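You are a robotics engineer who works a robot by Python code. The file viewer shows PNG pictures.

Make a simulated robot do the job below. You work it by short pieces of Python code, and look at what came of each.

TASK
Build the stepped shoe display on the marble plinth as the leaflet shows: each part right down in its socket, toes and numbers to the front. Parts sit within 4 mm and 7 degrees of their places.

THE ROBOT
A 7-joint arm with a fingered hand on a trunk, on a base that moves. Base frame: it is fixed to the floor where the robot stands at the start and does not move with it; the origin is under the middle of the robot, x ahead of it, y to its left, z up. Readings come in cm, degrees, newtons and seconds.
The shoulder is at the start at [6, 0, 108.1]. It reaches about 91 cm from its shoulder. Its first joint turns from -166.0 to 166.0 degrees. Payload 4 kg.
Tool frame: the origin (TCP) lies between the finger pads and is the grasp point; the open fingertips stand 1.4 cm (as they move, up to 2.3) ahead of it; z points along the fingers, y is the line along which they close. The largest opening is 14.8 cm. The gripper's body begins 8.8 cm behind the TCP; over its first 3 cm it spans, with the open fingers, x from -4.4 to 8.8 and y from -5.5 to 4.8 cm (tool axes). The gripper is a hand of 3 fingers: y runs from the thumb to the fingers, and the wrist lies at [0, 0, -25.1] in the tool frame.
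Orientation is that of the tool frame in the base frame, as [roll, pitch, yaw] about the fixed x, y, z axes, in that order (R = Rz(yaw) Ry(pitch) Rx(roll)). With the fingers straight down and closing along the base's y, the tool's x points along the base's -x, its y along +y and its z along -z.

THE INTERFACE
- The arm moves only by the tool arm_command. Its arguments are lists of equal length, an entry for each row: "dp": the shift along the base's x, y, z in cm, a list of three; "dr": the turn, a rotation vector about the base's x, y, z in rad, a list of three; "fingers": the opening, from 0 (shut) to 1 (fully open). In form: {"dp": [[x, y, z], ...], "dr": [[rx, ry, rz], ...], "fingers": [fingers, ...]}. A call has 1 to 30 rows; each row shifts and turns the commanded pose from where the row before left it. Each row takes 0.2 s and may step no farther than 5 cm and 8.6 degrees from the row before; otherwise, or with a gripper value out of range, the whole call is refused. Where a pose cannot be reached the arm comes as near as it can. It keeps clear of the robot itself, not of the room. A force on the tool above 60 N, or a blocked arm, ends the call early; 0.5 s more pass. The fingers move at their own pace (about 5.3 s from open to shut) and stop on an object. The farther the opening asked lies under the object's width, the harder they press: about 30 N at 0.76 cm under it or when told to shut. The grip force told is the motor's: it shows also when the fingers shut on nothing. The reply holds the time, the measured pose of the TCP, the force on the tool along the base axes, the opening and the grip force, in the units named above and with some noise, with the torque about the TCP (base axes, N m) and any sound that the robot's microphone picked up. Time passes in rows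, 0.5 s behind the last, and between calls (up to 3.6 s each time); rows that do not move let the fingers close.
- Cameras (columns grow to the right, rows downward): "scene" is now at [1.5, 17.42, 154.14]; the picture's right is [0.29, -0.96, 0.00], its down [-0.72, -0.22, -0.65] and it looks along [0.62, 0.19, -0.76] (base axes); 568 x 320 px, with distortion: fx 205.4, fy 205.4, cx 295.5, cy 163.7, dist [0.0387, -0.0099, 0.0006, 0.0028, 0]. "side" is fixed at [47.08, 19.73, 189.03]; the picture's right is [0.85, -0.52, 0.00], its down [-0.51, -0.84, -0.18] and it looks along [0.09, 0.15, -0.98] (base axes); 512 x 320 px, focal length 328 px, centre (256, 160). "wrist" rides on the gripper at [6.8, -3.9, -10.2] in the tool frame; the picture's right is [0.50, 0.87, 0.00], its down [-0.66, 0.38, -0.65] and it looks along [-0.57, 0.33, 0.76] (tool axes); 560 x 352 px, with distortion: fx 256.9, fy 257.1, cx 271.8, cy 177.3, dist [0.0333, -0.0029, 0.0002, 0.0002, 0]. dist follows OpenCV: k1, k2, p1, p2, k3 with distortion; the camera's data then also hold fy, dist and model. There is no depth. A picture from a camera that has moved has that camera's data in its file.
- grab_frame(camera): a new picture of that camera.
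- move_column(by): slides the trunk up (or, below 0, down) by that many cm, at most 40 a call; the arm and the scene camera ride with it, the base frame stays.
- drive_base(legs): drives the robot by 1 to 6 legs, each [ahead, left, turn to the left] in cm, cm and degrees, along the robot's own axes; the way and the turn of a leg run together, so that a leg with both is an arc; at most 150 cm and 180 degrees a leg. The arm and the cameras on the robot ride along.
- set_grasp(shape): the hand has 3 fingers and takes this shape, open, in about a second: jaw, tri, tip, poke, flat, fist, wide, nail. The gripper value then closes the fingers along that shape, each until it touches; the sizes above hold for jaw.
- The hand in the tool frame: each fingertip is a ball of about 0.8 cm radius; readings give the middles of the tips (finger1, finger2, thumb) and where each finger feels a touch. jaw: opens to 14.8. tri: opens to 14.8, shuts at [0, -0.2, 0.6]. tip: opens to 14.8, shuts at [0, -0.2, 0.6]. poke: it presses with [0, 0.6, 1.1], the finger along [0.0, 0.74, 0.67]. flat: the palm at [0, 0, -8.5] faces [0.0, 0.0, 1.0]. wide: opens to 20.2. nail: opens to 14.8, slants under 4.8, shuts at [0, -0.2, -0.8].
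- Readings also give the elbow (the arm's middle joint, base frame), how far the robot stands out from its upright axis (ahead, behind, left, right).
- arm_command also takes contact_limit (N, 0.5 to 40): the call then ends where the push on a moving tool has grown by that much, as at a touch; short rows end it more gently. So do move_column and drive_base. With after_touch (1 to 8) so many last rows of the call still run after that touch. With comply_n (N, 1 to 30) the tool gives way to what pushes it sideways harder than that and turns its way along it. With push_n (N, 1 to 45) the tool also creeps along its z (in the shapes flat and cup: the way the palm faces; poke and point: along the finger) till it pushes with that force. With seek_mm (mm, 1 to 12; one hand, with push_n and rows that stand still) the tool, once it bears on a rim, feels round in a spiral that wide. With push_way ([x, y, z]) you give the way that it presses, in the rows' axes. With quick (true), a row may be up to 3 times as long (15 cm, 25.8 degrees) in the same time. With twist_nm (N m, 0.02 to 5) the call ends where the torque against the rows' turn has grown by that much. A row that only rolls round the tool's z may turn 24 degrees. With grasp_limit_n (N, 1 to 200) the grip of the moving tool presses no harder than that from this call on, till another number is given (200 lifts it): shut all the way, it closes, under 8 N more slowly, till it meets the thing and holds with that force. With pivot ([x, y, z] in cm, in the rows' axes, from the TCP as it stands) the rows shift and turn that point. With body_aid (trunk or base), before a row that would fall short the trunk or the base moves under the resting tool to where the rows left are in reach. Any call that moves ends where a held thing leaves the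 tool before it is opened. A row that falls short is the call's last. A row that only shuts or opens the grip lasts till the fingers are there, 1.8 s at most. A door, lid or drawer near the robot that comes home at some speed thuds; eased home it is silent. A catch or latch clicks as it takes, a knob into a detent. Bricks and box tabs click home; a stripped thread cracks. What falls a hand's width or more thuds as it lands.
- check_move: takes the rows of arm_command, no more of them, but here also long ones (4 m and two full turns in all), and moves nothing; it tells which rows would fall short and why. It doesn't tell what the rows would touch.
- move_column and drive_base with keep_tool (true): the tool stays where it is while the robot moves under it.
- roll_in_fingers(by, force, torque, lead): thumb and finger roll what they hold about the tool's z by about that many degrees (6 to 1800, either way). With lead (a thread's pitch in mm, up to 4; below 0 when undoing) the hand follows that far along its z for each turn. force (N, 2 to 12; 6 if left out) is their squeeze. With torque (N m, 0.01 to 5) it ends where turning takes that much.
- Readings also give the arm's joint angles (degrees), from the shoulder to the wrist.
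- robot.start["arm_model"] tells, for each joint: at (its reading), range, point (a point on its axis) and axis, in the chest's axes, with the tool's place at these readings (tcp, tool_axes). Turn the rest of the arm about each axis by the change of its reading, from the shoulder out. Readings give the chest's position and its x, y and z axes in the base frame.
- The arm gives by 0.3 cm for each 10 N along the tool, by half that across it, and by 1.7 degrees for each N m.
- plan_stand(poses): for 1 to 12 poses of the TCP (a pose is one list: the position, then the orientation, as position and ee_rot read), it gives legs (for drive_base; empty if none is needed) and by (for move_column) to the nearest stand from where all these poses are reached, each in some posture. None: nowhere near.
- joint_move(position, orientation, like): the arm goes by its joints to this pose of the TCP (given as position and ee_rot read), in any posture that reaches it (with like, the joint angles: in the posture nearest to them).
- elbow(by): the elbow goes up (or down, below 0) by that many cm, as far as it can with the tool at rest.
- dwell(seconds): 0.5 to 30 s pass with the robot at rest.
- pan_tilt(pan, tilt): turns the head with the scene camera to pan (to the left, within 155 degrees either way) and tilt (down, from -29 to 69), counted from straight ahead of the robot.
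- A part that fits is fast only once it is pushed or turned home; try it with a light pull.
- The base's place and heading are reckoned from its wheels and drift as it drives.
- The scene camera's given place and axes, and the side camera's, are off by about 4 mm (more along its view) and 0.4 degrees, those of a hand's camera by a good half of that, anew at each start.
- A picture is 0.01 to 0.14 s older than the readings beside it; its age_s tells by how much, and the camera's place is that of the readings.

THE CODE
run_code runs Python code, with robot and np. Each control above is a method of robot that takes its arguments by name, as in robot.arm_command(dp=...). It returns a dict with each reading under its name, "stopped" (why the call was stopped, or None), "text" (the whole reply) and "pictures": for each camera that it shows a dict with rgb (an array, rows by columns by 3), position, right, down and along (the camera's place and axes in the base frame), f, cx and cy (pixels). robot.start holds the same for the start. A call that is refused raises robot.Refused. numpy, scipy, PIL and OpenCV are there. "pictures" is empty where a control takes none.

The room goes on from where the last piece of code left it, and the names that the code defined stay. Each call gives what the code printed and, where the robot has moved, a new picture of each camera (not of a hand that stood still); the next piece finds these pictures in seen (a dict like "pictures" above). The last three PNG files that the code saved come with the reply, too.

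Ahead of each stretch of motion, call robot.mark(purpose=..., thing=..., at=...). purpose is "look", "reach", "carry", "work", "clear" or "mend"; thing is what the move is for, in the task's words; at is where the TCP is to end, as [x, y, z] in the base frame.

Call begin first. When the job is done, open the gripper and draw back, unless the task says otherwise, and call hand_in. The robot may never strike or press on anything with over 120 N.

Request:
begin()

```text
The code runs in /workdir/runs/start0.
t: 0.0
position: [34.86, 18.88, 107.29]
ee_rot: [179.9, 0.0, 180.0]
force: [-0.7, -0.3, 0.3]
torque: [-0.01, -0.01, -0.02]
finger_gap: 14.79
grasp_force: 0.1
shape: jaw
fingertips: [[7.1, 4.16, 0.57], [-7.16, 4.13, 0.63], [0.04, -8.22, 0.6]]
joint angles: [-29.0, -0.6, 4.1, 114.1, 0.0, 66.5, -56.9]
elbow: [8.73, 2.14, 141.7]
trunk travel left (down, up): [-51.6, 7.4]
robot x, y, heading: [0.17, -0.21, -0.1]
stands out: [43.1, 28.5, 34.1, 26.1]
chest position: [-0.0, -0.11, 108.09]
chest axes: [[1.0, 0.0, 0.0], [0.0, 1.0, -0.0001], [0.0, 0.0001, 1.0]]
head pan, tilt: [17.1, 49.3]
at 0 s; pictures: scene, wrist, side
```

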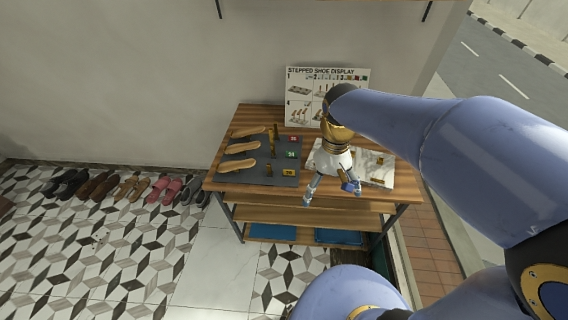

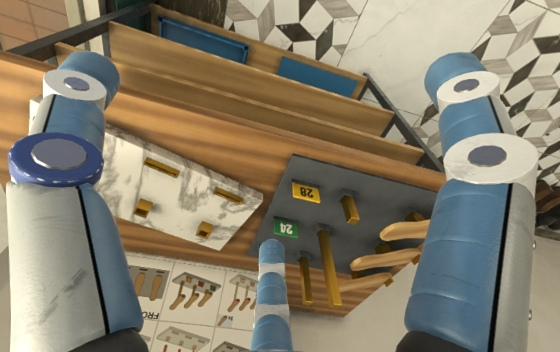

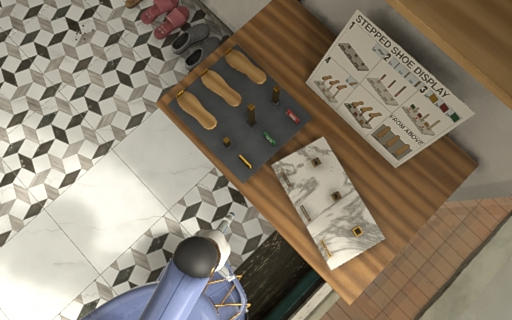

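```python
from PIL import Image
import cv2
print(robot.start.keys())
print(robot.start['text'])
print(robot.start['arm_model'])
P=robot.start['pictures']
for k,v in P.items():
    print(k,{a:b for a,b in v.items() if a!='rgb'})
def crop(p,box,s,name):
    im=Image.fromarray(p['rgb'] if isinstance(p,dict) else p).crop(box)
    im=im.resize((int(im.width*s),int(im.height*s)),Image.BICUBIC); im.save(name)
crop(P['side'],(295,0,485,175),6,'a.png')
crop(P['side'],(155,30,395,280),5,'b.png')
crop(P['scene'],(195,55,435,215),5,'c.png')
```

```text
dict_keys(['stopped', 'text', 't', 'position', 'ee_rot', 'force', 'torque', 'finger_gap', 'grasp_force', 'shape', 'fingertips', 'joint angles', 'elbow', 'trunk travel left (down, up)', 'robot x, y, heading', 'stands out', 'chest position', 'chest axes', 'head pan, tilt', 'pictures', 'arm_model'])
t: 0.0
position: [34.86, 18.88, 107.29]
ee_rot: [179.9, 0.0, 180.0]
force: [-0.7, -0.3, 0.3]
torque: [-0.01, -0.01, -0.02]
finger_gap: 14.79
grasp_force: 0.1
shape: jaw
fingertips: [[7.1, 4.16, 0.57], [-7.16, 4.13, 0.63], [0.04, -8.22, 0.6]]
joint angles: [-29.0, -0.6, 4.1, 114.1, 0.0, 66.5, -56.9]
elbow: [8.73, 2.14, 141.7]
trunk travel left (down, up): [-51.6, 7.4]
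robot x, y, heading: [0.17, -0.21, -0.1]
stands out: [43.1, 28.5, 34.1, 26.1]
chest position: [-0.0, -0.11, 108.09]
chest axes: [[1.0, 0.0, 0.0], [0.0, 1.0, -0.0001], [0.0, 0.0001, 1.0]]
head pan, tilt: [17.1, 49.3]
{'at': [-29.0, -0.56, 4.09, 114.09, 0.03, 66.47, -56.9], 'range': [[-164.0, 164.0], [-84.0, 118.0], [-147.0, 147.0], [2.0, 147.0], [-164.0, 164.0], [-115.0, 115.0], [-172.0, 172.0]], 'point': [[6.0, -0.01, -16.17], [6.0, -0.01, 0.02], [5.91, -0.06, 10.12], [8.77, 1.82, 33.71], [17.94, 7.8, 32.93], [34.84, 18.8, 24.15], [34.84, 18.8, 17.15]], 'axis': [[0.0, 0.0001, -1.0], [-0.4849, 0.8746, 0.0001], [-0.0085, -0.0048, 1.0], [-0.5461, 0.8378, -0.0006], [0.7683, 0.5005, -0.3991], [-0.5459, 0.8379, -0.0001], [0.0002, 0.0, -1.0]], 'slides': [False, False, False, False, False, False, False], 'tcp': [34.84, 18.8, -0.92], 'tool_axes': [[-1.0, 0.0003, -0.0002], [0.0003, 1.0, 0.0], [0.0002, 0.0, -1.0]]}
scene {'position': array([  1.5 ,  17.42, 154.14]), 'right': array([ 2.937e-01, -9.559e-01,  1.000e-04]), 'down': array([-0.7246, -0.2227, -0.6521]), 'along': array([ 0.6234,  0.1915, -0.7581]), 'f': 205.4, 'cx': 295.5, 'cy': 163.7, 'fy': 205.4, 'dist': array([ 0.0387, -0.0099,  0.0006,  0.0028,  0.    ]), 'model': 'radial', 'age_s': 0.027}
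wrist {'position': array([ 28.02,  14.8 , 117.35]), 'right': array([-0.4988,  0.8668, -0.0018]), 'down': array([0.655 , 0.3783, 0.6542]), 'along': array([ 0.5676,  0.325 , -0.7564]), 'f': 256.9, 'cx': 271.8, 'cy': 177.3, 'fy': 257.1, 'dist': array([ 0.0333, -0.0029,  0.0002,  0.0002,  0.    ]), 'model': 'radial', 'age_s': 0.038}
side {'position': array([ 47.08,  19.73, 189.03]), 'right': array([ 0.855 , -0.5186,  0.    ]), 'down': array([-0.5102, -0.8411, -0.1793]), 'along': array([ 0.093 ,  0.1533, -0.9838]), 'f': 328.3, 'cx': 256.0, 'cy': 160.0, 'age_s': 0.047}
at 0 s; pictures: a.png, b.png, c.png
```

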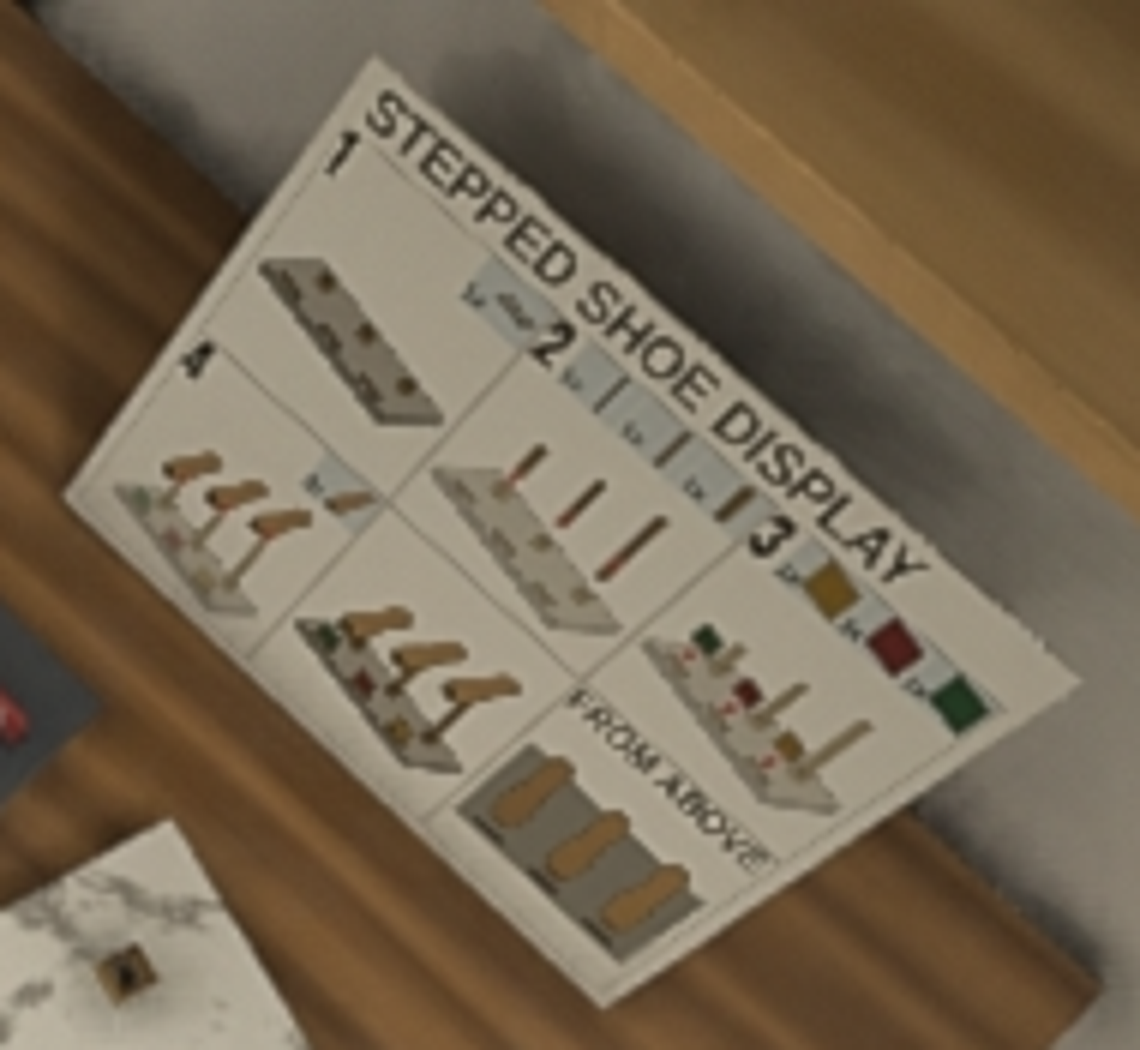

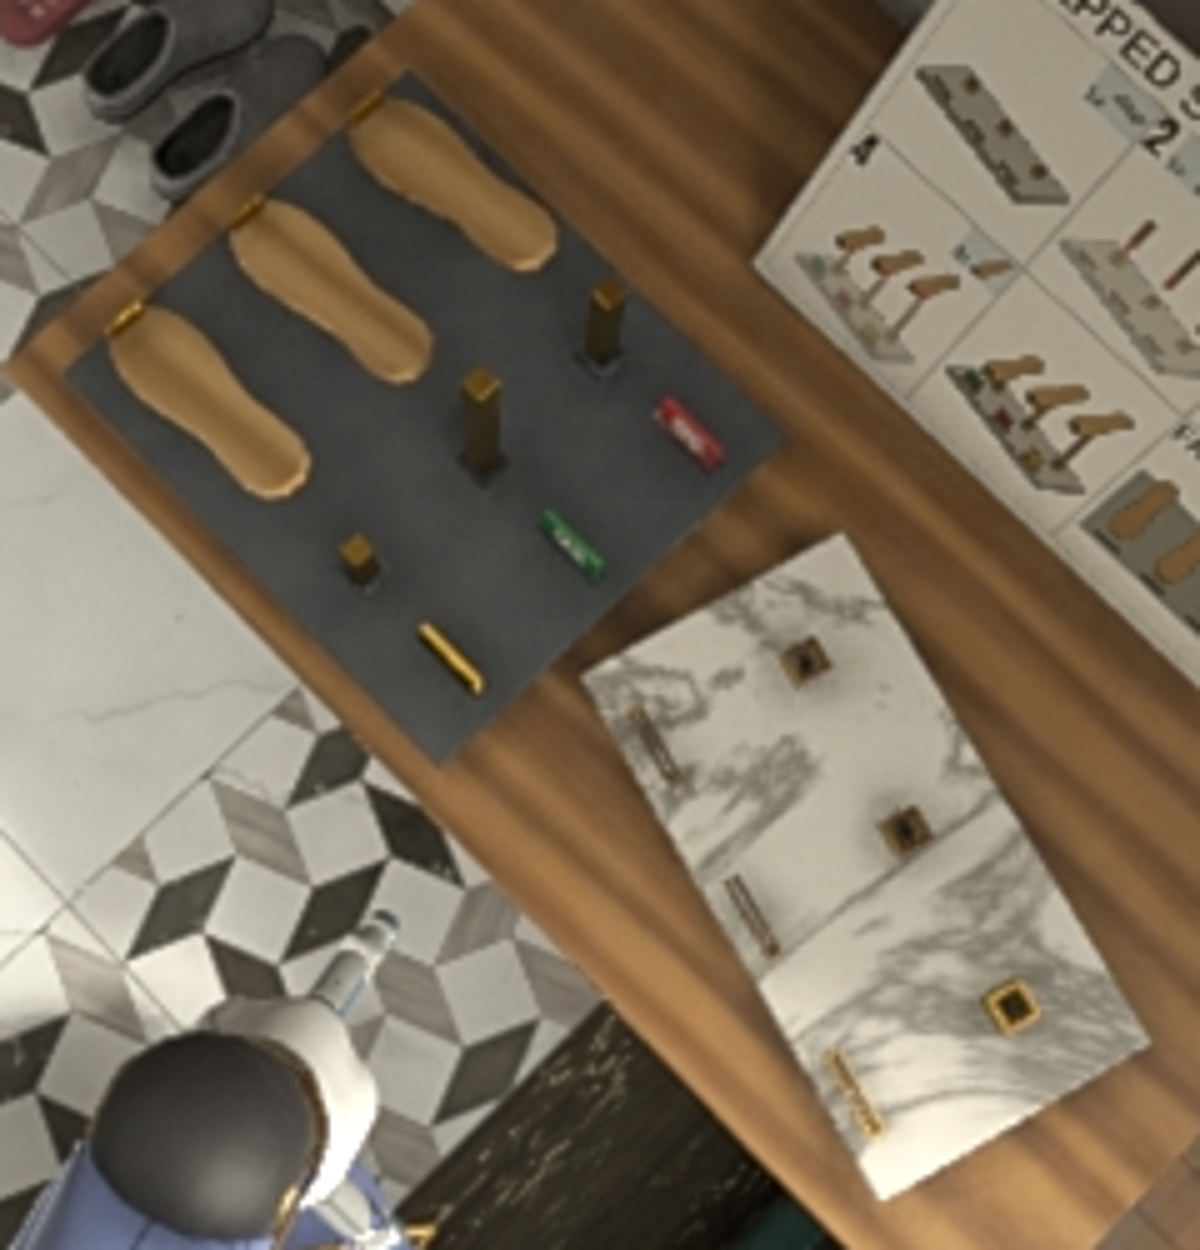

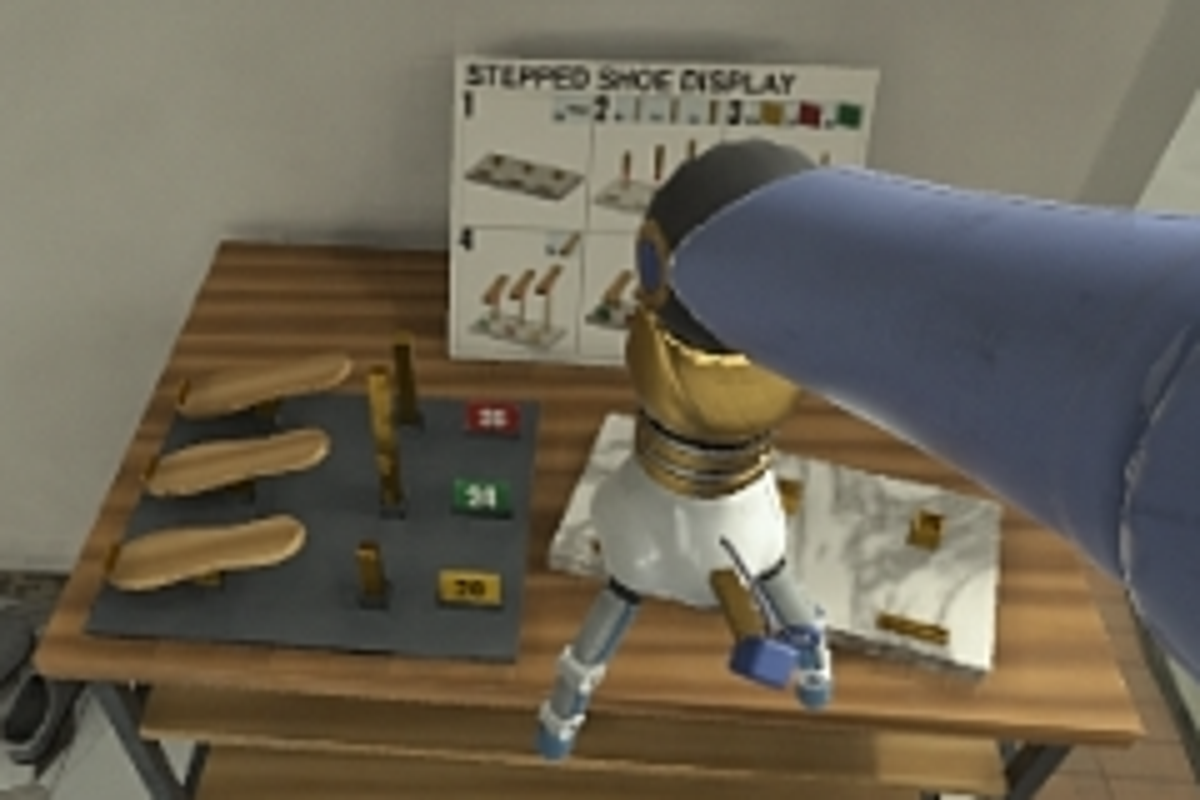

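```python
def grab(cam,n=6):
    acc=None
    for i in range(n):
        r=robot.grab_frame(camera=cam)
        p=r['pictures'][cam]
        acc=p['rgb'].astype(float) if acc is None else acc+p['rgb']
    p=dict(p); p['rgb']=np.clip(acc/n+.5,0,255).astype(np.uint8); return p
def K(p): return np.array([[p['f'],0,p['cx']],[0,p.get('fy',p['f']),p['cy']],[0,0,1.]])
def D(p): return np.array(p.get('dist',np.zeros(5)),float)
def Rc(p): return np.array([p['right'],p['down'],p['along']],float)
def ray(p,uv):
    xy=cv2.undistortPoints(np.array([[uv]],float),K(p),D(p))[0,0]
    d=Rc(p).T@np.array([xy[0],xy[1],1.]); return np.array(p['position'],float),d/np.linalg.norm(d)
def onz(p,uv,z):
    o,d=ray(p,uv); return o+d*(z-o[2])/d[2]
def proj(p,X):
    X=np.atleast_2d(np.array(X,float)); c=(X-p['position'])@Rc(p).T
    return cv2.projectPoints(c,np.zeros(3),np.zeros(3),K(p),D(p))[0][:,0]
def tri(*obs):
    A=np.zeros((3,3));b=np.zeros(3)
    for p,uv in obs:
        o,d=ray(p,uv);M=np.eye(3)-np.outer(d,d);A+=M;b+=M@o
    X=np.linalg.solve(A,b)
    return X,[np.round(proj(p,X)[0]-uv,1) for p,uv in obs]
S0={c:grab(c,8) for c in ['scene','side','wrist']}
print(robot.grab_frame(camera='side')['text'])
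src=np.array([[375,55],[1082,680],[605,1008],[62,495]])/6+[295,0]-.5
H=cv2.getPerspectiveTransform(src.astype(np.float32),np.array([[0,0],[1400,0],[1400,1000],[0,1000]],np.float32))
Image.fromarray(cv2.warpPerspective(S0['side']['rgb'],H,(1400,1000),flags=cv2.INTER_CUBIC)).save('a.png')
Image.fromarray(S0['wrist']['rgb']).crop((80,110,450,352)).rotate(180).resize((370*4,242*4),Image.BICUBIC).save('b.png')
```

```text
taken
at 0 s; pictures: a.png, b.png
```

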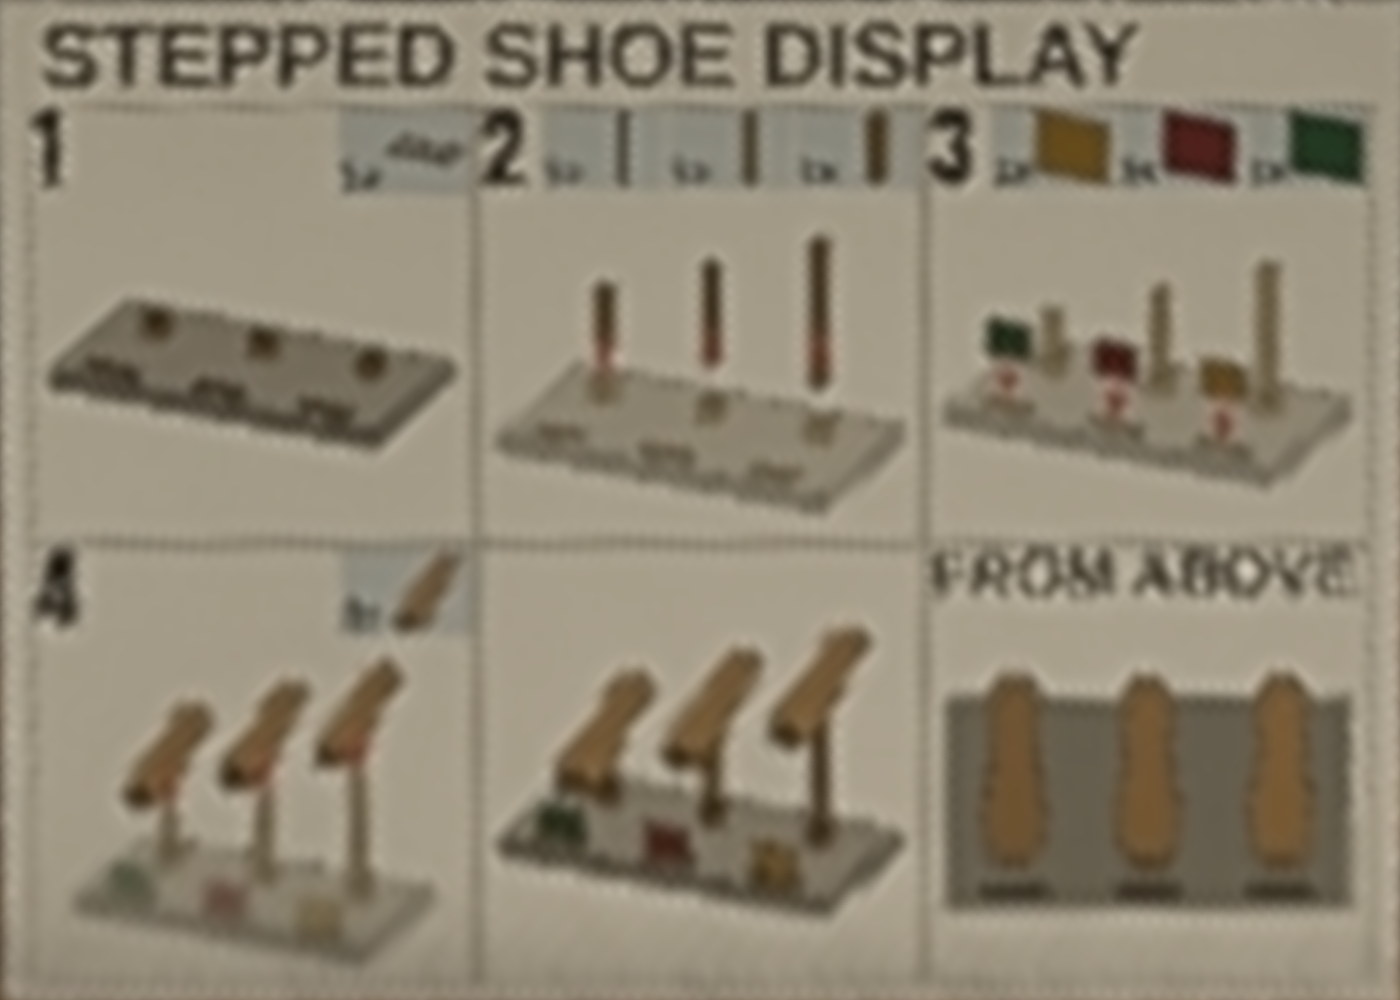

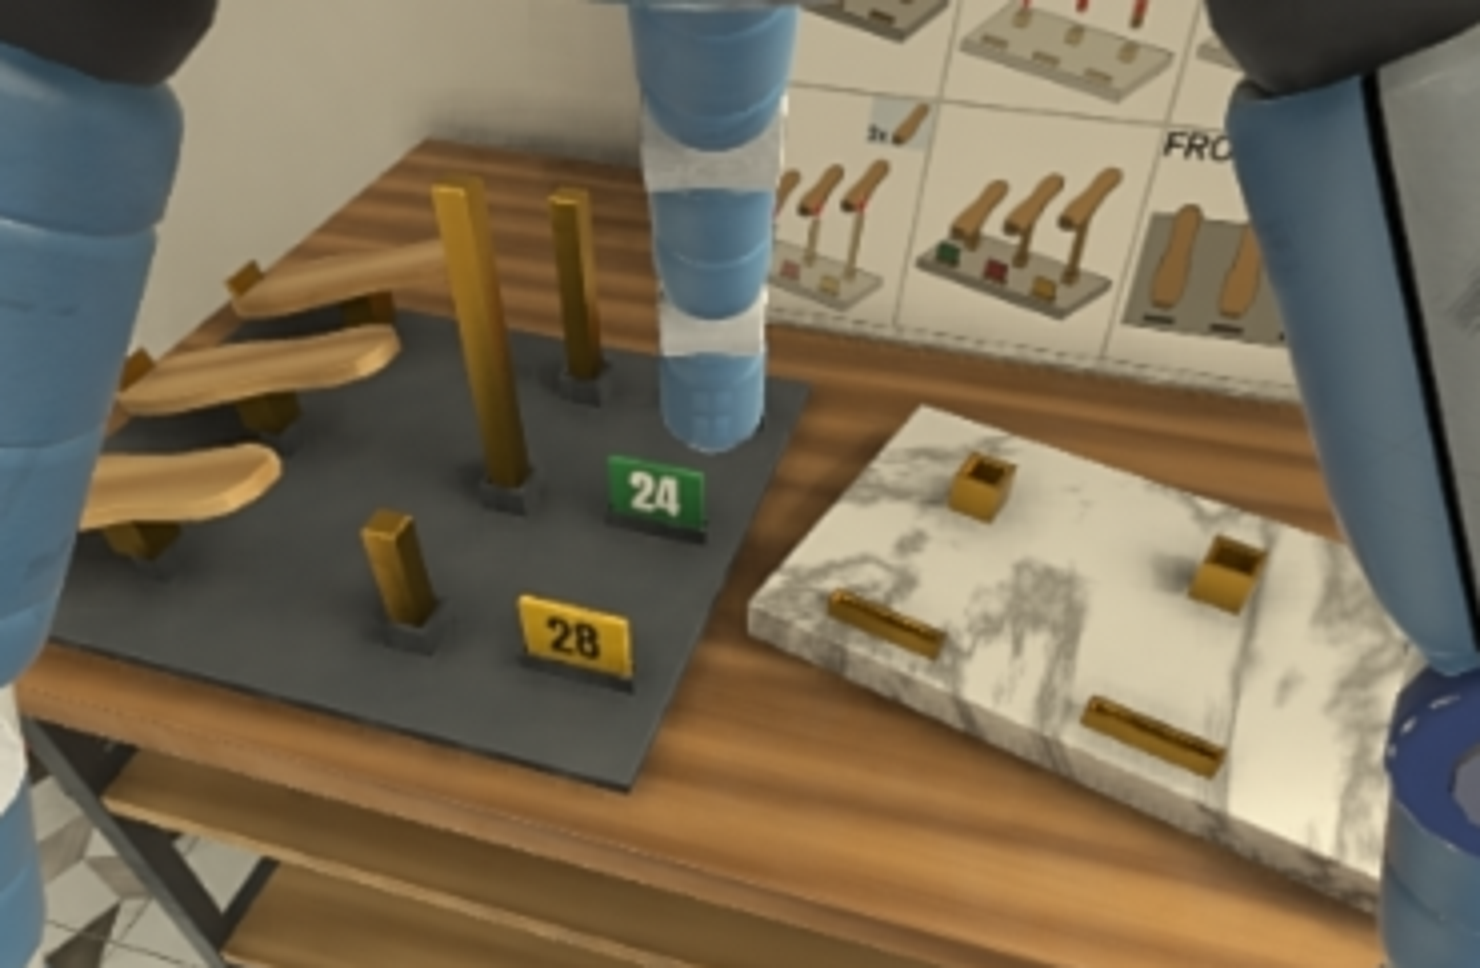

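```python
from PIL import ImageDraw
def zoom(p,box,s,name=None,pts=None,lines=None,gain=1.0,step=10):
    rgb=p['rgb']
    if gain!=1: rgb=np.clip(255*(rgb/255.)**(1/gain),0,255).astype(np.uint8)
    im=Image.fromarray(rgb).crop(box); im=im.resize((im.width*s,im.height*s),Image.BICUBIC)
    d=ImageDraw.Draw(im)
    T=lambda u,v:((u-box[0]+.5)*s,(v-box[1]+.5)*s)
    for u in range((box[0]+step-1)//step*step,box[2],step):
        x=T(u,0)[0]; d.line([x,0,x,8],fill='cyan'); d.text((x+2,8),str(u),fill='cyan')
    for v in range((box[1]+step-1)//step*step,box[3],step):
        y=T(0,v)[1]; d.line([0,y,8,y],fill='cyan'); d.text((10,y-5),str(v),fill='cyan')
    if pts is not None:
        for u,v in proj(p,pts):
            x,y=T(u,v); d.ellipse([x-2,y-2,x+2,y+2],fill='red')
    if lines is not None:
        for L in lines:
            d.line([T(*q) for q in proj(p,L)],fill=(0,255,255),width=1)
    if name: im.save(name)
    return im
def px(box,s,x,y): return np.array([x/s+box[0]-.5,y/s+box[1]-.5])
zoom(S0['wrist'],(255,145,440,325),7,'a.png',gain=1.4)
zoom(S0['side'],(165,38,320,185),8,'b.png',gain=1.4)
zoom(S0['side'],(265,130,395,275),8,'c.png',gain=1.2)
```

```text
at 0 s; pictures: a.png, b.png, c.png
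```

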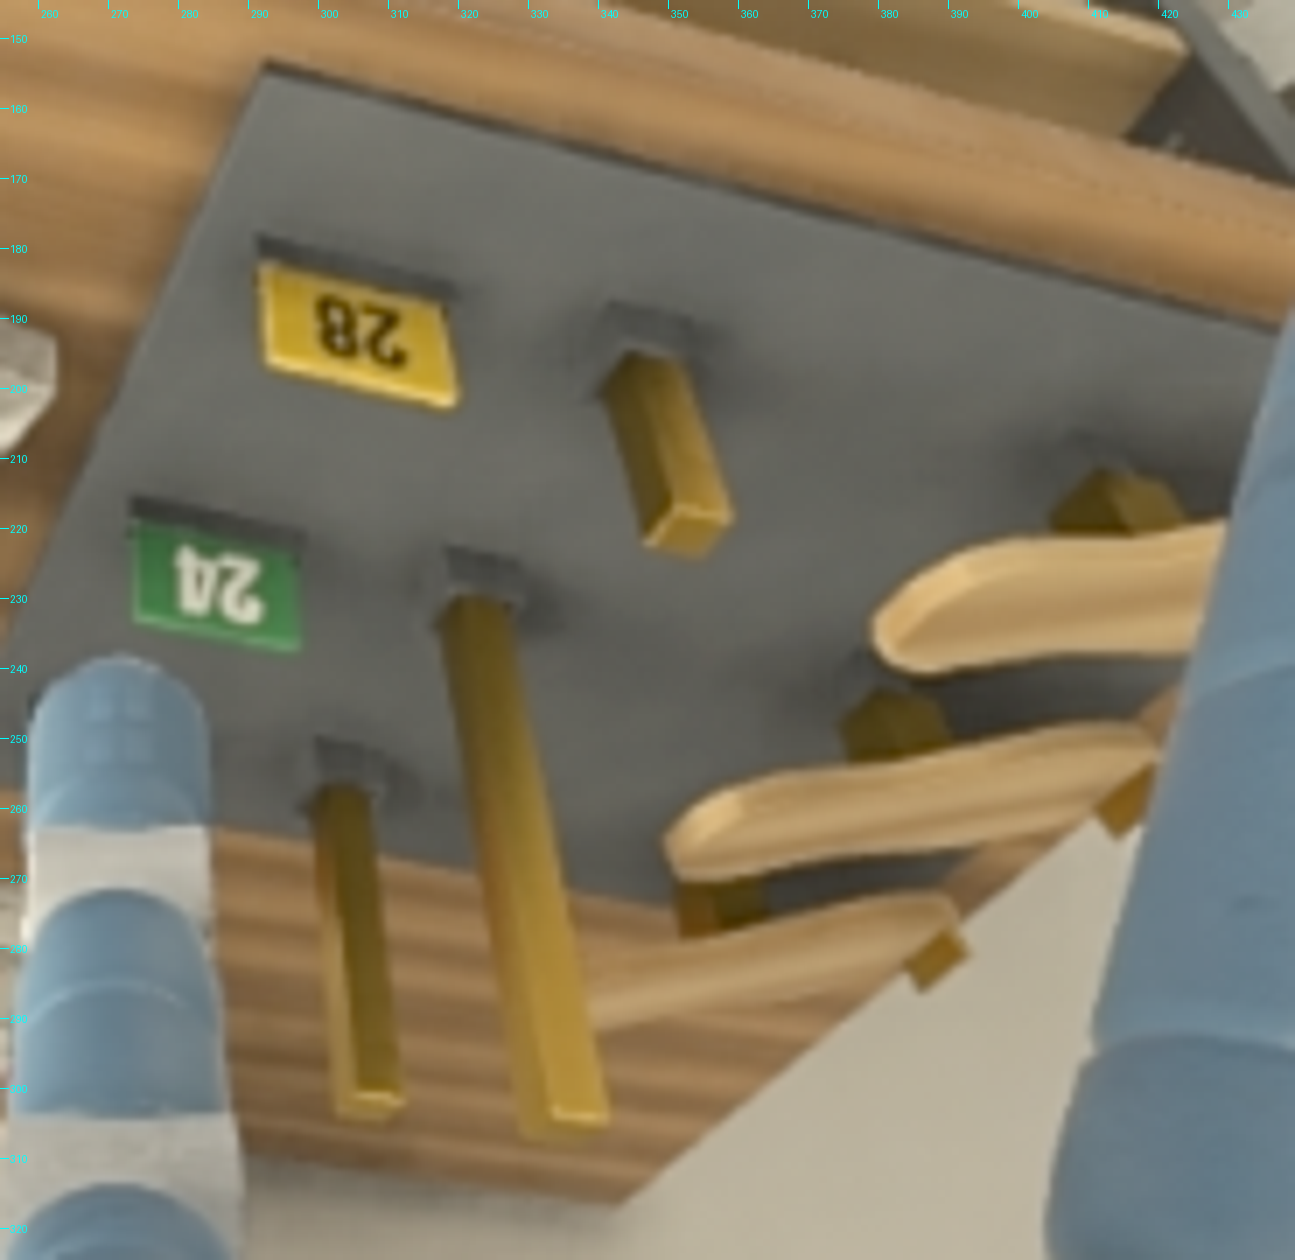

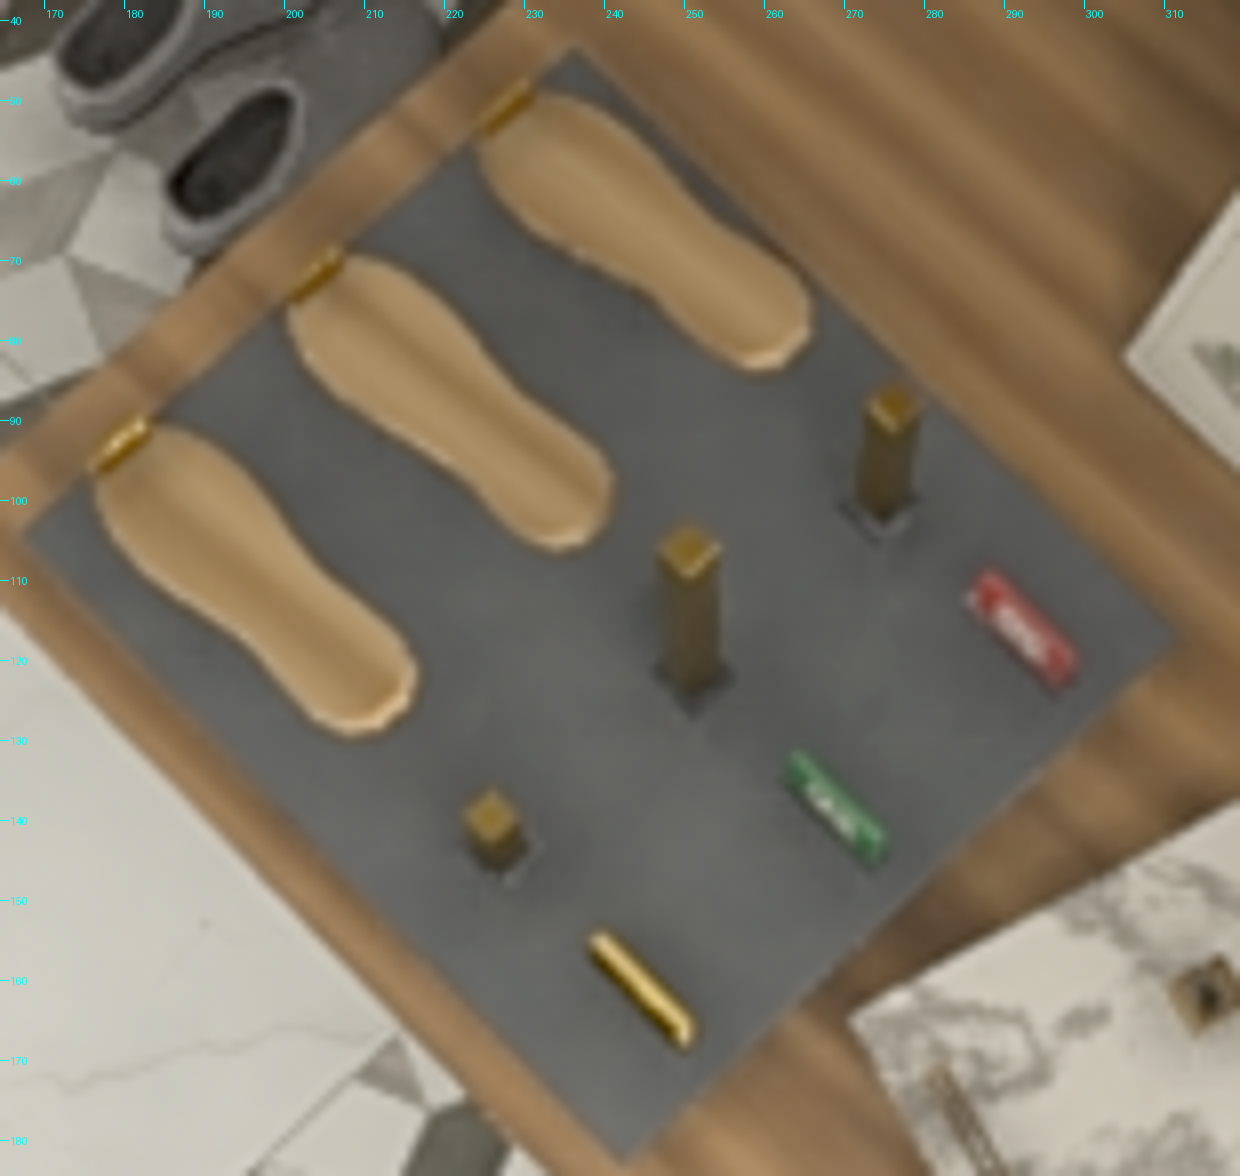

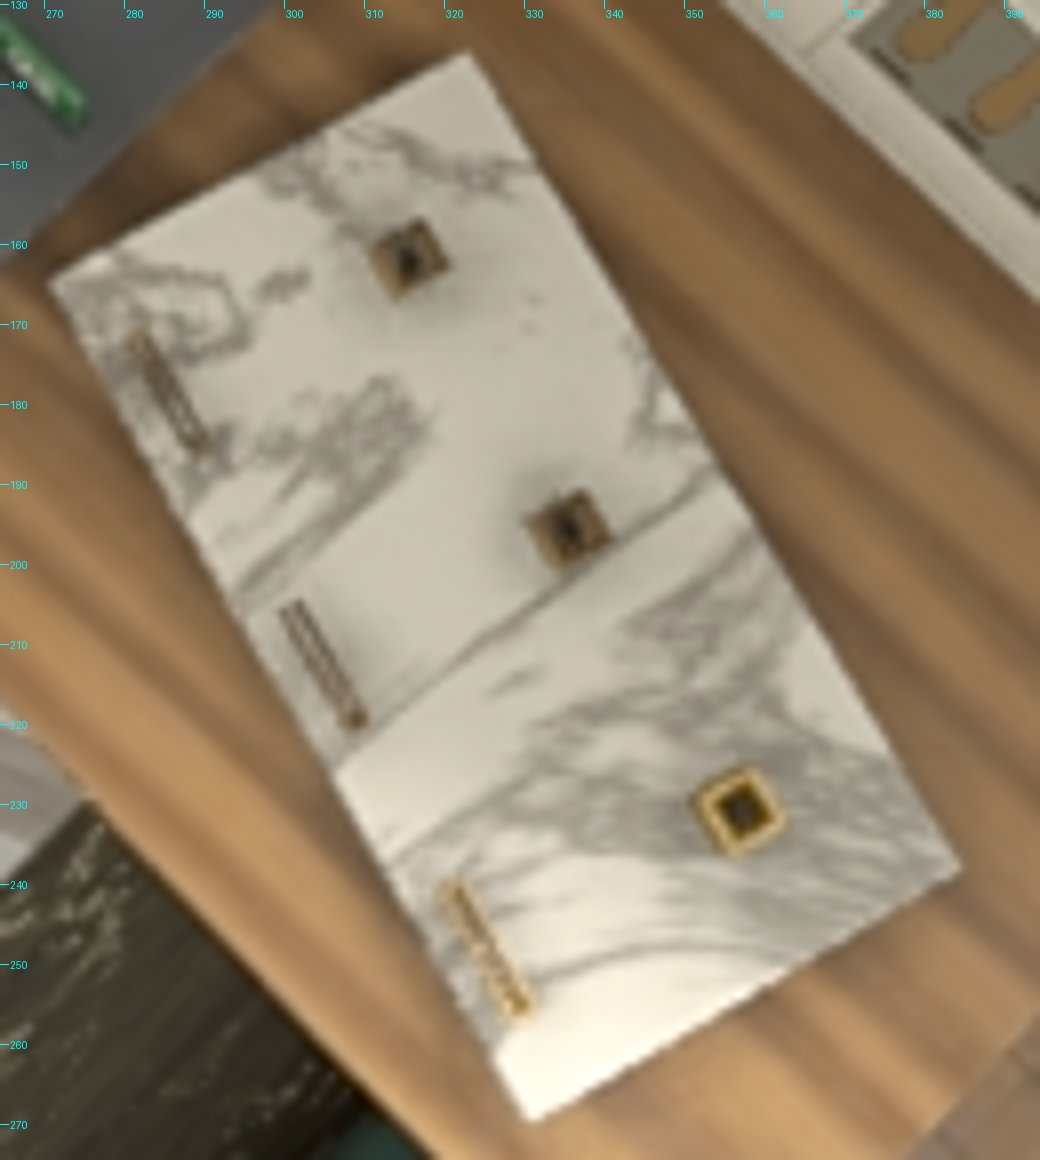

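```python
W,Sd,Sc=S0['wrist'],S0['side'],S0['scene']
wa=lambda x,y:(W,px((255,145),7,x,y))
sb=lambda x,y:(Sd,px((165,38),8,x,y))
sc=lambda x,y:(Sd,px((265,130),8,x,y))
wr=lambda x,y:(W,np.array([450-x/4-.5,352-y/4-.5]))
ce=lambda x,y:(Sc,px((195,55),5,x,y))
np.set_printoptions(precision=2,suppress=True,linewidth=150)
F={'mat_fr':[wa(264,70),sb(625,1165),ce(515,658)],
'mat_br':[wr(810,383),sb(1180,637),ce(540,402)],
'mat_fl':[sb(20,538),ce(88,630)],
'short':[wa(688,530),sb(492,816),ce(368,548)],
'tall':[wa(565,1127),sb(690,550),ce(378,372)],
'mid':[wa(370,1107),sb(892,407),ce(402,338)],
'yel_r':[wa(268,365),sb(686,1035)],'yel_l':[wa(456,403),sb(597,938)],
'gr_r':[wa(135,620),sb(882,838)],'gr_l':[wa(300,650),sb(795,755)],
'pl_fl':[wr(750,603),sc(48,285),ce(550,548)],'pl_bl':[wr(921,405),sc(467,50),ce(609,413)],
'sock1':[wr(988,468),sc(410,257)],'sock2':[wr(1235,555),sc(571,529)],'sock3':[sc(741,811),ce(928,520)],
'pl_fr':[sc(532,1122),ce(990,668)],'pl_br':[sc(964,868),ce(1001,503)],
'lip3':[wa(945,972),sb(505,105)],'heel1':[wa(880,645),sb(395,712),ce(304,535)],'heel2':[wa(670,855),sb(592,530),ce(330,443)]}
for k,v in F.items(): print(k,*tri(*v))
zoom(S0['wrist'],(95,120,275,260),7,'a.png',gain=1.2)
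zoom(S0['scene'],(200,110,320,195),10,'b.png',gain=1.4)
```

```text
mat_fr [49.7  31.67 80.34] [array([1.3, 2.4]), array([1.5, 1.3]), array([-0.8,  0.8])]
mat_br [81.73 38.65 80.88] [array([1.1, 1.3]), array([1.8, 1.4]), array([-0.9,  0.5])]
mat_fl [41.32 68.22 81.54] [array([1.3, 1.1]), array([-1.4, -0.2])]
short [52.23 45.64 87.49] [array([0.9, 1.6]), array([1.6, 1. ]), array([-0.9,  0.6])]
tall [62.91 47.86 97.81] [array([1.2, 1.2]), array([1.6, 0.9]), array([-0.8,  0.4])]
mid [73.48 50.13 92.96] [array([1.6, 1.2]), array([2. , 1.2]), array([-0.7,  0.4])]
yel_r [54.38 34.68 84.77] [array([2.1, 0.1]), array([1.1, 0.6])]
yel_l [53.43 40.05 84.3 ] [array([ 2.2, -0. ]), array([1.2, 0.5])]
gr_r [65.49 37.39 84.53] [array([2.6, 0.2]), array([1.4, 0.9])]
gr_l [64.27 42.33 84.53] [array([2.1, 0.1]), array([1.2, 0.6])]
pl_fl [60.58 31.65 82.72] [array([1.7, 2.4]), array([1.8, 1.4]), array([-0.8,  0.9])]
pl_bl [80.83 30.99 82.23] [array([1.5, 1.1]), array([1.8, 1.7]), array([-0.9,  0.3])]
sock1 [73.32 24.89 84.57] [array([3.2, 0.6]), array([1.4, 1.5])]
sock2 [72.63 12.41 84.65] [array([3.5, 1. ]), array([1.1, 1.7])]
sock3 [71.99  0.12 85.45] [array([0.9, 1.6]), array([-1.3, -0.2])]
pl_fr [58.97 -5.86 83.1 ] [array([0.9, 1.8]), array([-1.6, -0.3])]
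pl_br [78.88 -6.82 82.82] [array([1.1, 1.9]), array([-1.5, -0.2])]
lip3 [68.74 73.66 84.38] [array([1.5, 0. ]), array([1. , 0.2])]
heel1 [51.07 50.67 89.4 ] [array([ 2.4, -0.7]), array([1.9, 1. ]), array([-0.8, -0.4])]
heel2 [61.56 52.91 89.56] [array([2.3, 0.6]), array([2.3, 1.3]), array([-0.9,  0.1])]
at 0 s; pictures: a.png, b.png
```

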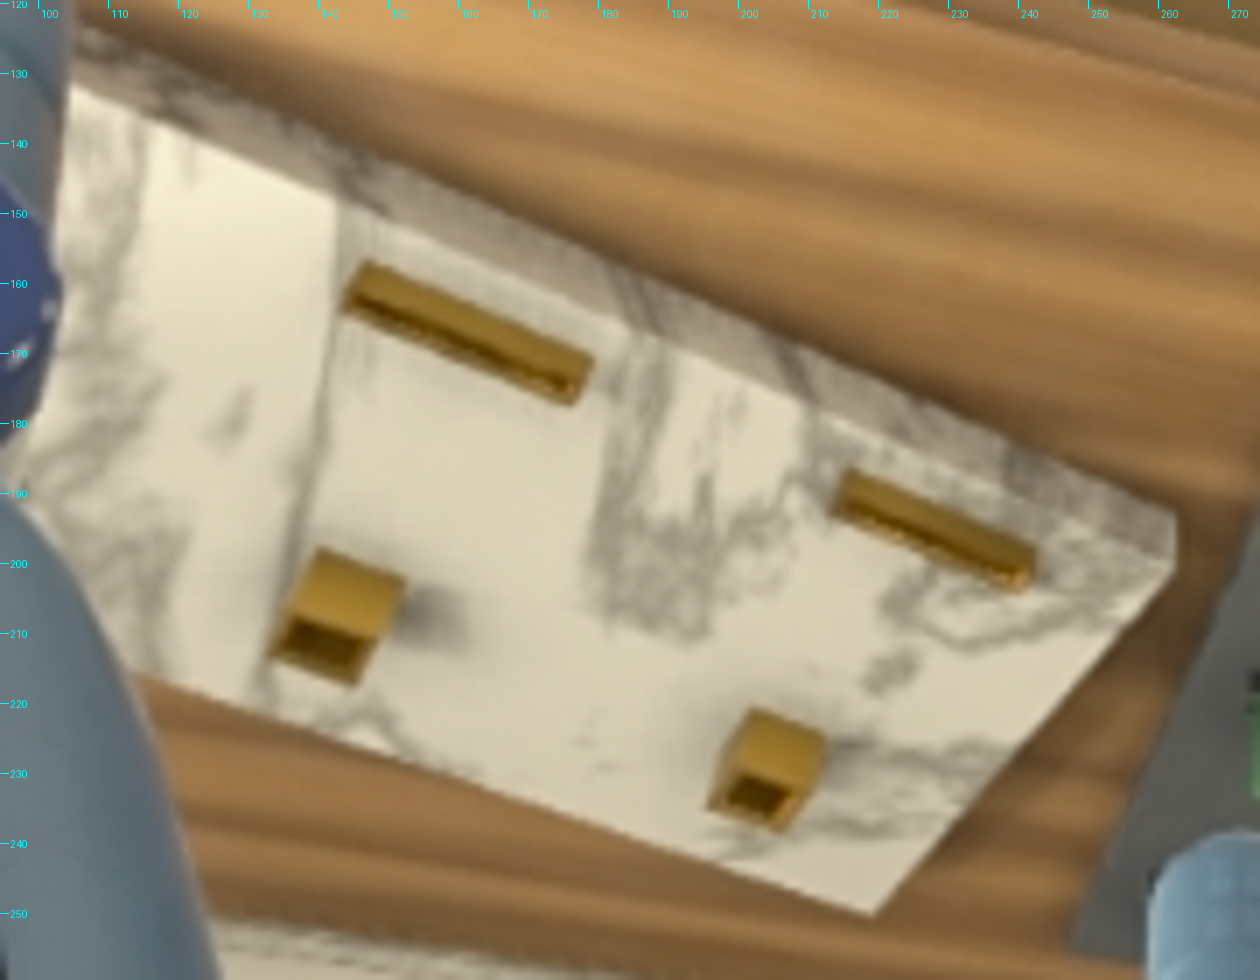

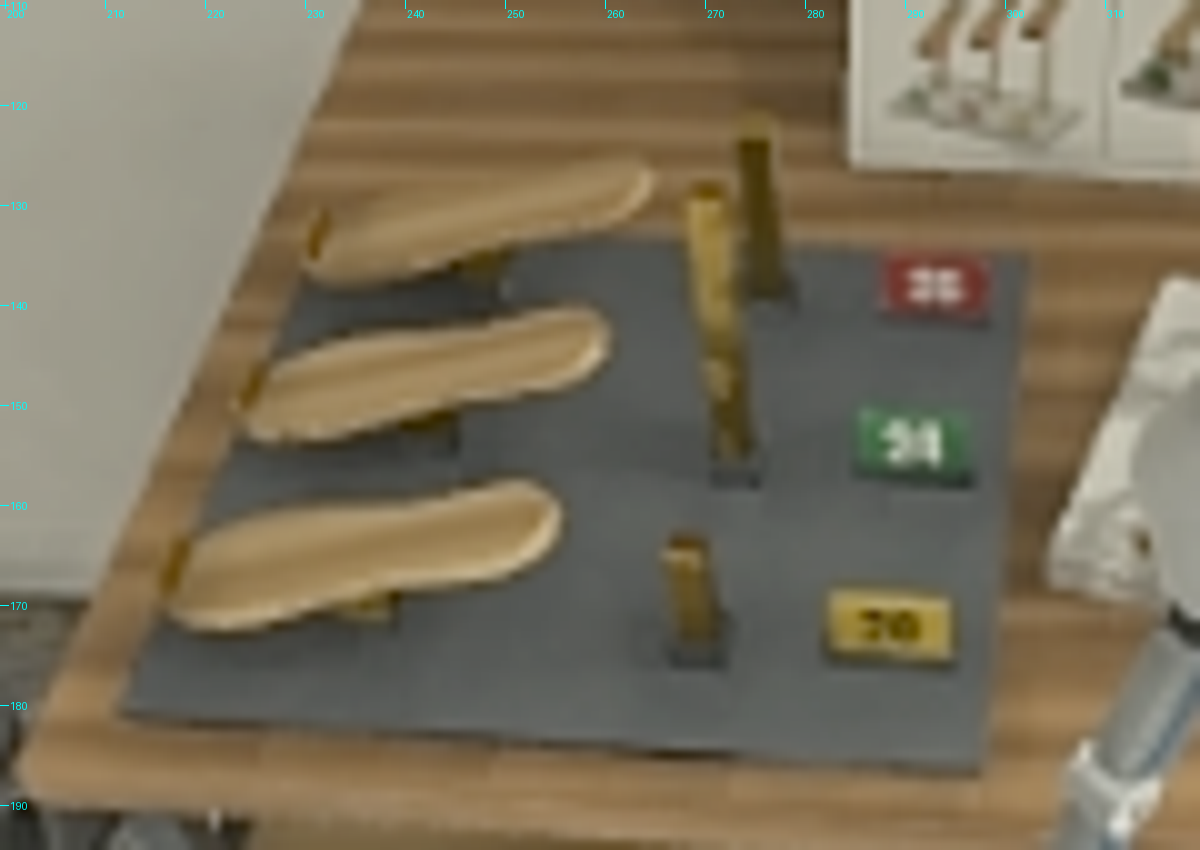

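```python
from scipy.spatial.transform import Rotation as Rot
from scipy.optimize import least_squares
R0=np.diag([-1.,1,-1])
def Rz(a): return Rot.from_euler('z',a,degrees=True).as_matrix()
def Ry(a): return Rot.from_euler('y',a,degrees=True).as_matrix()
def Rx(a): return Rot.from_euler('x',a,degrees=True).as_matrix()
def ori(yaw,tilt=0): return Rz(yaw)@Ry(-tilt)@R0   # tilt: wrist leans to the local -x
def eul(R): return Rot.from_matrix(R).as_euler('xyz',degrees=True)
def mat(e): return Rot.from_euler('xyz',e,degrees=True).as_matrix()
print('table corners',onz(Sd,(157,103),80.3),onz(Sd,(350,305),80.3),onz(Sc,(202,189),80.3),onz(Sc,(423,202),80.3))
for z in (20,30,40): print('base front',onz(Sc,(345,265),z),onz(Sd,(140,284),z))
print('leaflet',tri((Sd,src[0]),ce(455,56)),tri((Sd,src[1]),ce(880,70)),tri((Sd,src[3]),ce(449,357)))
poses=[([52.2,45.6,87],ori(12.5)),([73.5,50,92],ori(12.5)),([72,0,99],ori(-2.5)),([72,0,105],ori(-2.5)),([75.6,42,84],ori(-77.5)),([71,64,87],ori(-77.5,20)),([71,64,100],ori(-77.5,20)),([72,0,108],ori(-2.5,20)),([61,0,86],ori(-92.5))]
r=robot.plan_stand(poses=[list(map(float,p))+list(map(float,eul(R))) for p,R in poses]); print(r['text'])
am=robot.start['arm_model']; pt=np.array(am['point'])
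print(np.linalg.norm(pt[3]-pt[1]),np.linalg.norm(pt[5]-pt[3]))
for b in [(13,30),(14,31),(15,32)]:
    sh=np.array([b[0]+6*np.cos(.218),b[1]+6*np.sin(.218),108.1])
    print(b,[round(float(np.linalg.norm(np.array(p)-25.1*R[:,2]-sh)),1) for p,R in poses])
```

```text
table corners [38.38 71.74 80.3 ] [ 58.58 -17.78  80.3 ] [36.89 70.08 80.3 ] [ 57.86 -18.88  80.3 ]
base front [43.93 -0.5  20.  ] [-17.51  22.76  20.  ]
base front [40.77  0.83 30.  ] [-13.69  22.58  30.  ]
base front [37.6   2.17 40.  ] [-9.87 22.4  40.  ]
leaflet (array([100.62,  53.72, 107.46]), [array([1.2, 1.5]), array([-1. , -0.3])]) (array([110.11,  12.95, 107.03]), [array([1.6, 2.1]), array([-1.4, -0.1])]) (array([86.3 , 50.69, 81.11]), [array([1.2, 1.5]), array([-1.2, -0.3])])
legs: [[22.5, 30.0, 0.0]]
by: 0.0
33.85318153438462 32.54779408807916
(13, 30) [36.5, 58.5, 63.7, 65.5, 57.8, 65.0, 66.8, 59.1, 52.6]
(14, 31) [35.2, 57.2, 63.4, 65.2, 56.6, 63.6, 65.4, 58.9, 52.4]
(15, 32) [33.9, 56.0, 63.1, 64.9, 55.4, 62.2, 64.0, 58.7, 52.2]
at 0 s; pictures: scene, wrist, side
```

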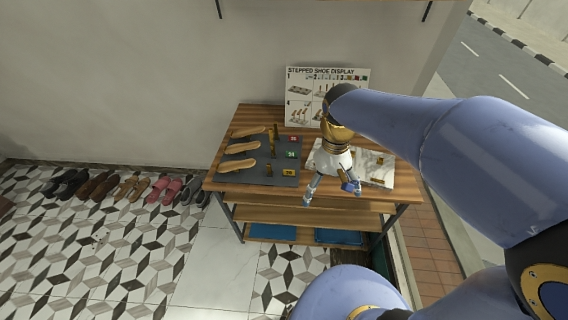

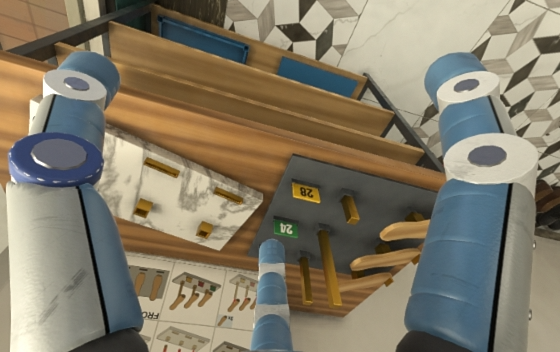

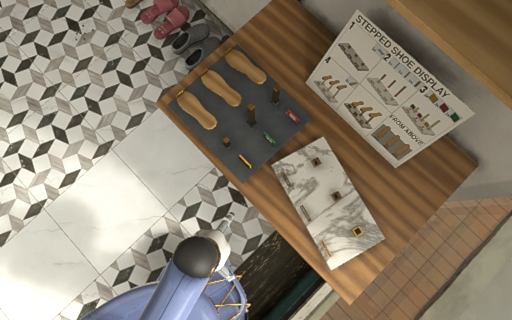

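```python
n=np.array([np.cos(np.radians(12.7)),np.sin(np.radians(12.7)),0])
print('table back',onz(Sc,(239,103),80.3)@n,onz(Sd,(479,165),80.3)@n,'wall',onz(Sc,(100,165),0)@n)
for z in (120,130,140,150,160): print(z,onz(Sd,(385,0),z)@n,onz(Sd,(511,112),z)@n)
for uv in [(220,19),(424,22),(217,0)]:
    o,d=ray(Sc,uv)
    for w in (112,116): print(uv,o+d*(w-o@n)/(d@n))
zoom(Sc,(180,0,500,80),4,'a.png',step=20)
zoom(Sd,(60,200,300,320),5,'b.png',step=20)
zoom(Sd,(360,0,512,140),6,'c.png',step=20)
```

```text
table back 116.39183932656815 116.74083919725585 wall 121.53663229834774
120 107.25468194405039 106.74865668203778
130 98.99900325316266 98.56628311385215
140 90.74332456227494 90.38390954566653
150 82.4876458713872 82.2015359774809
160 74.23196718049948 74.01916240929528
(220, 19) [ 96.35  81.92 125.63]
(220, 19) [ 99.9   84.34 124.56]
(424, 22) [115.65  -3.73 125.79]
(424, 22) [119.93  -4.52 124.73]
(217, 0) [ 96.49  81.29 132.26]
(217, 0) [100.05  83.68 131.44]
at 0 s; pictures: a.png, b.png, c.png
```

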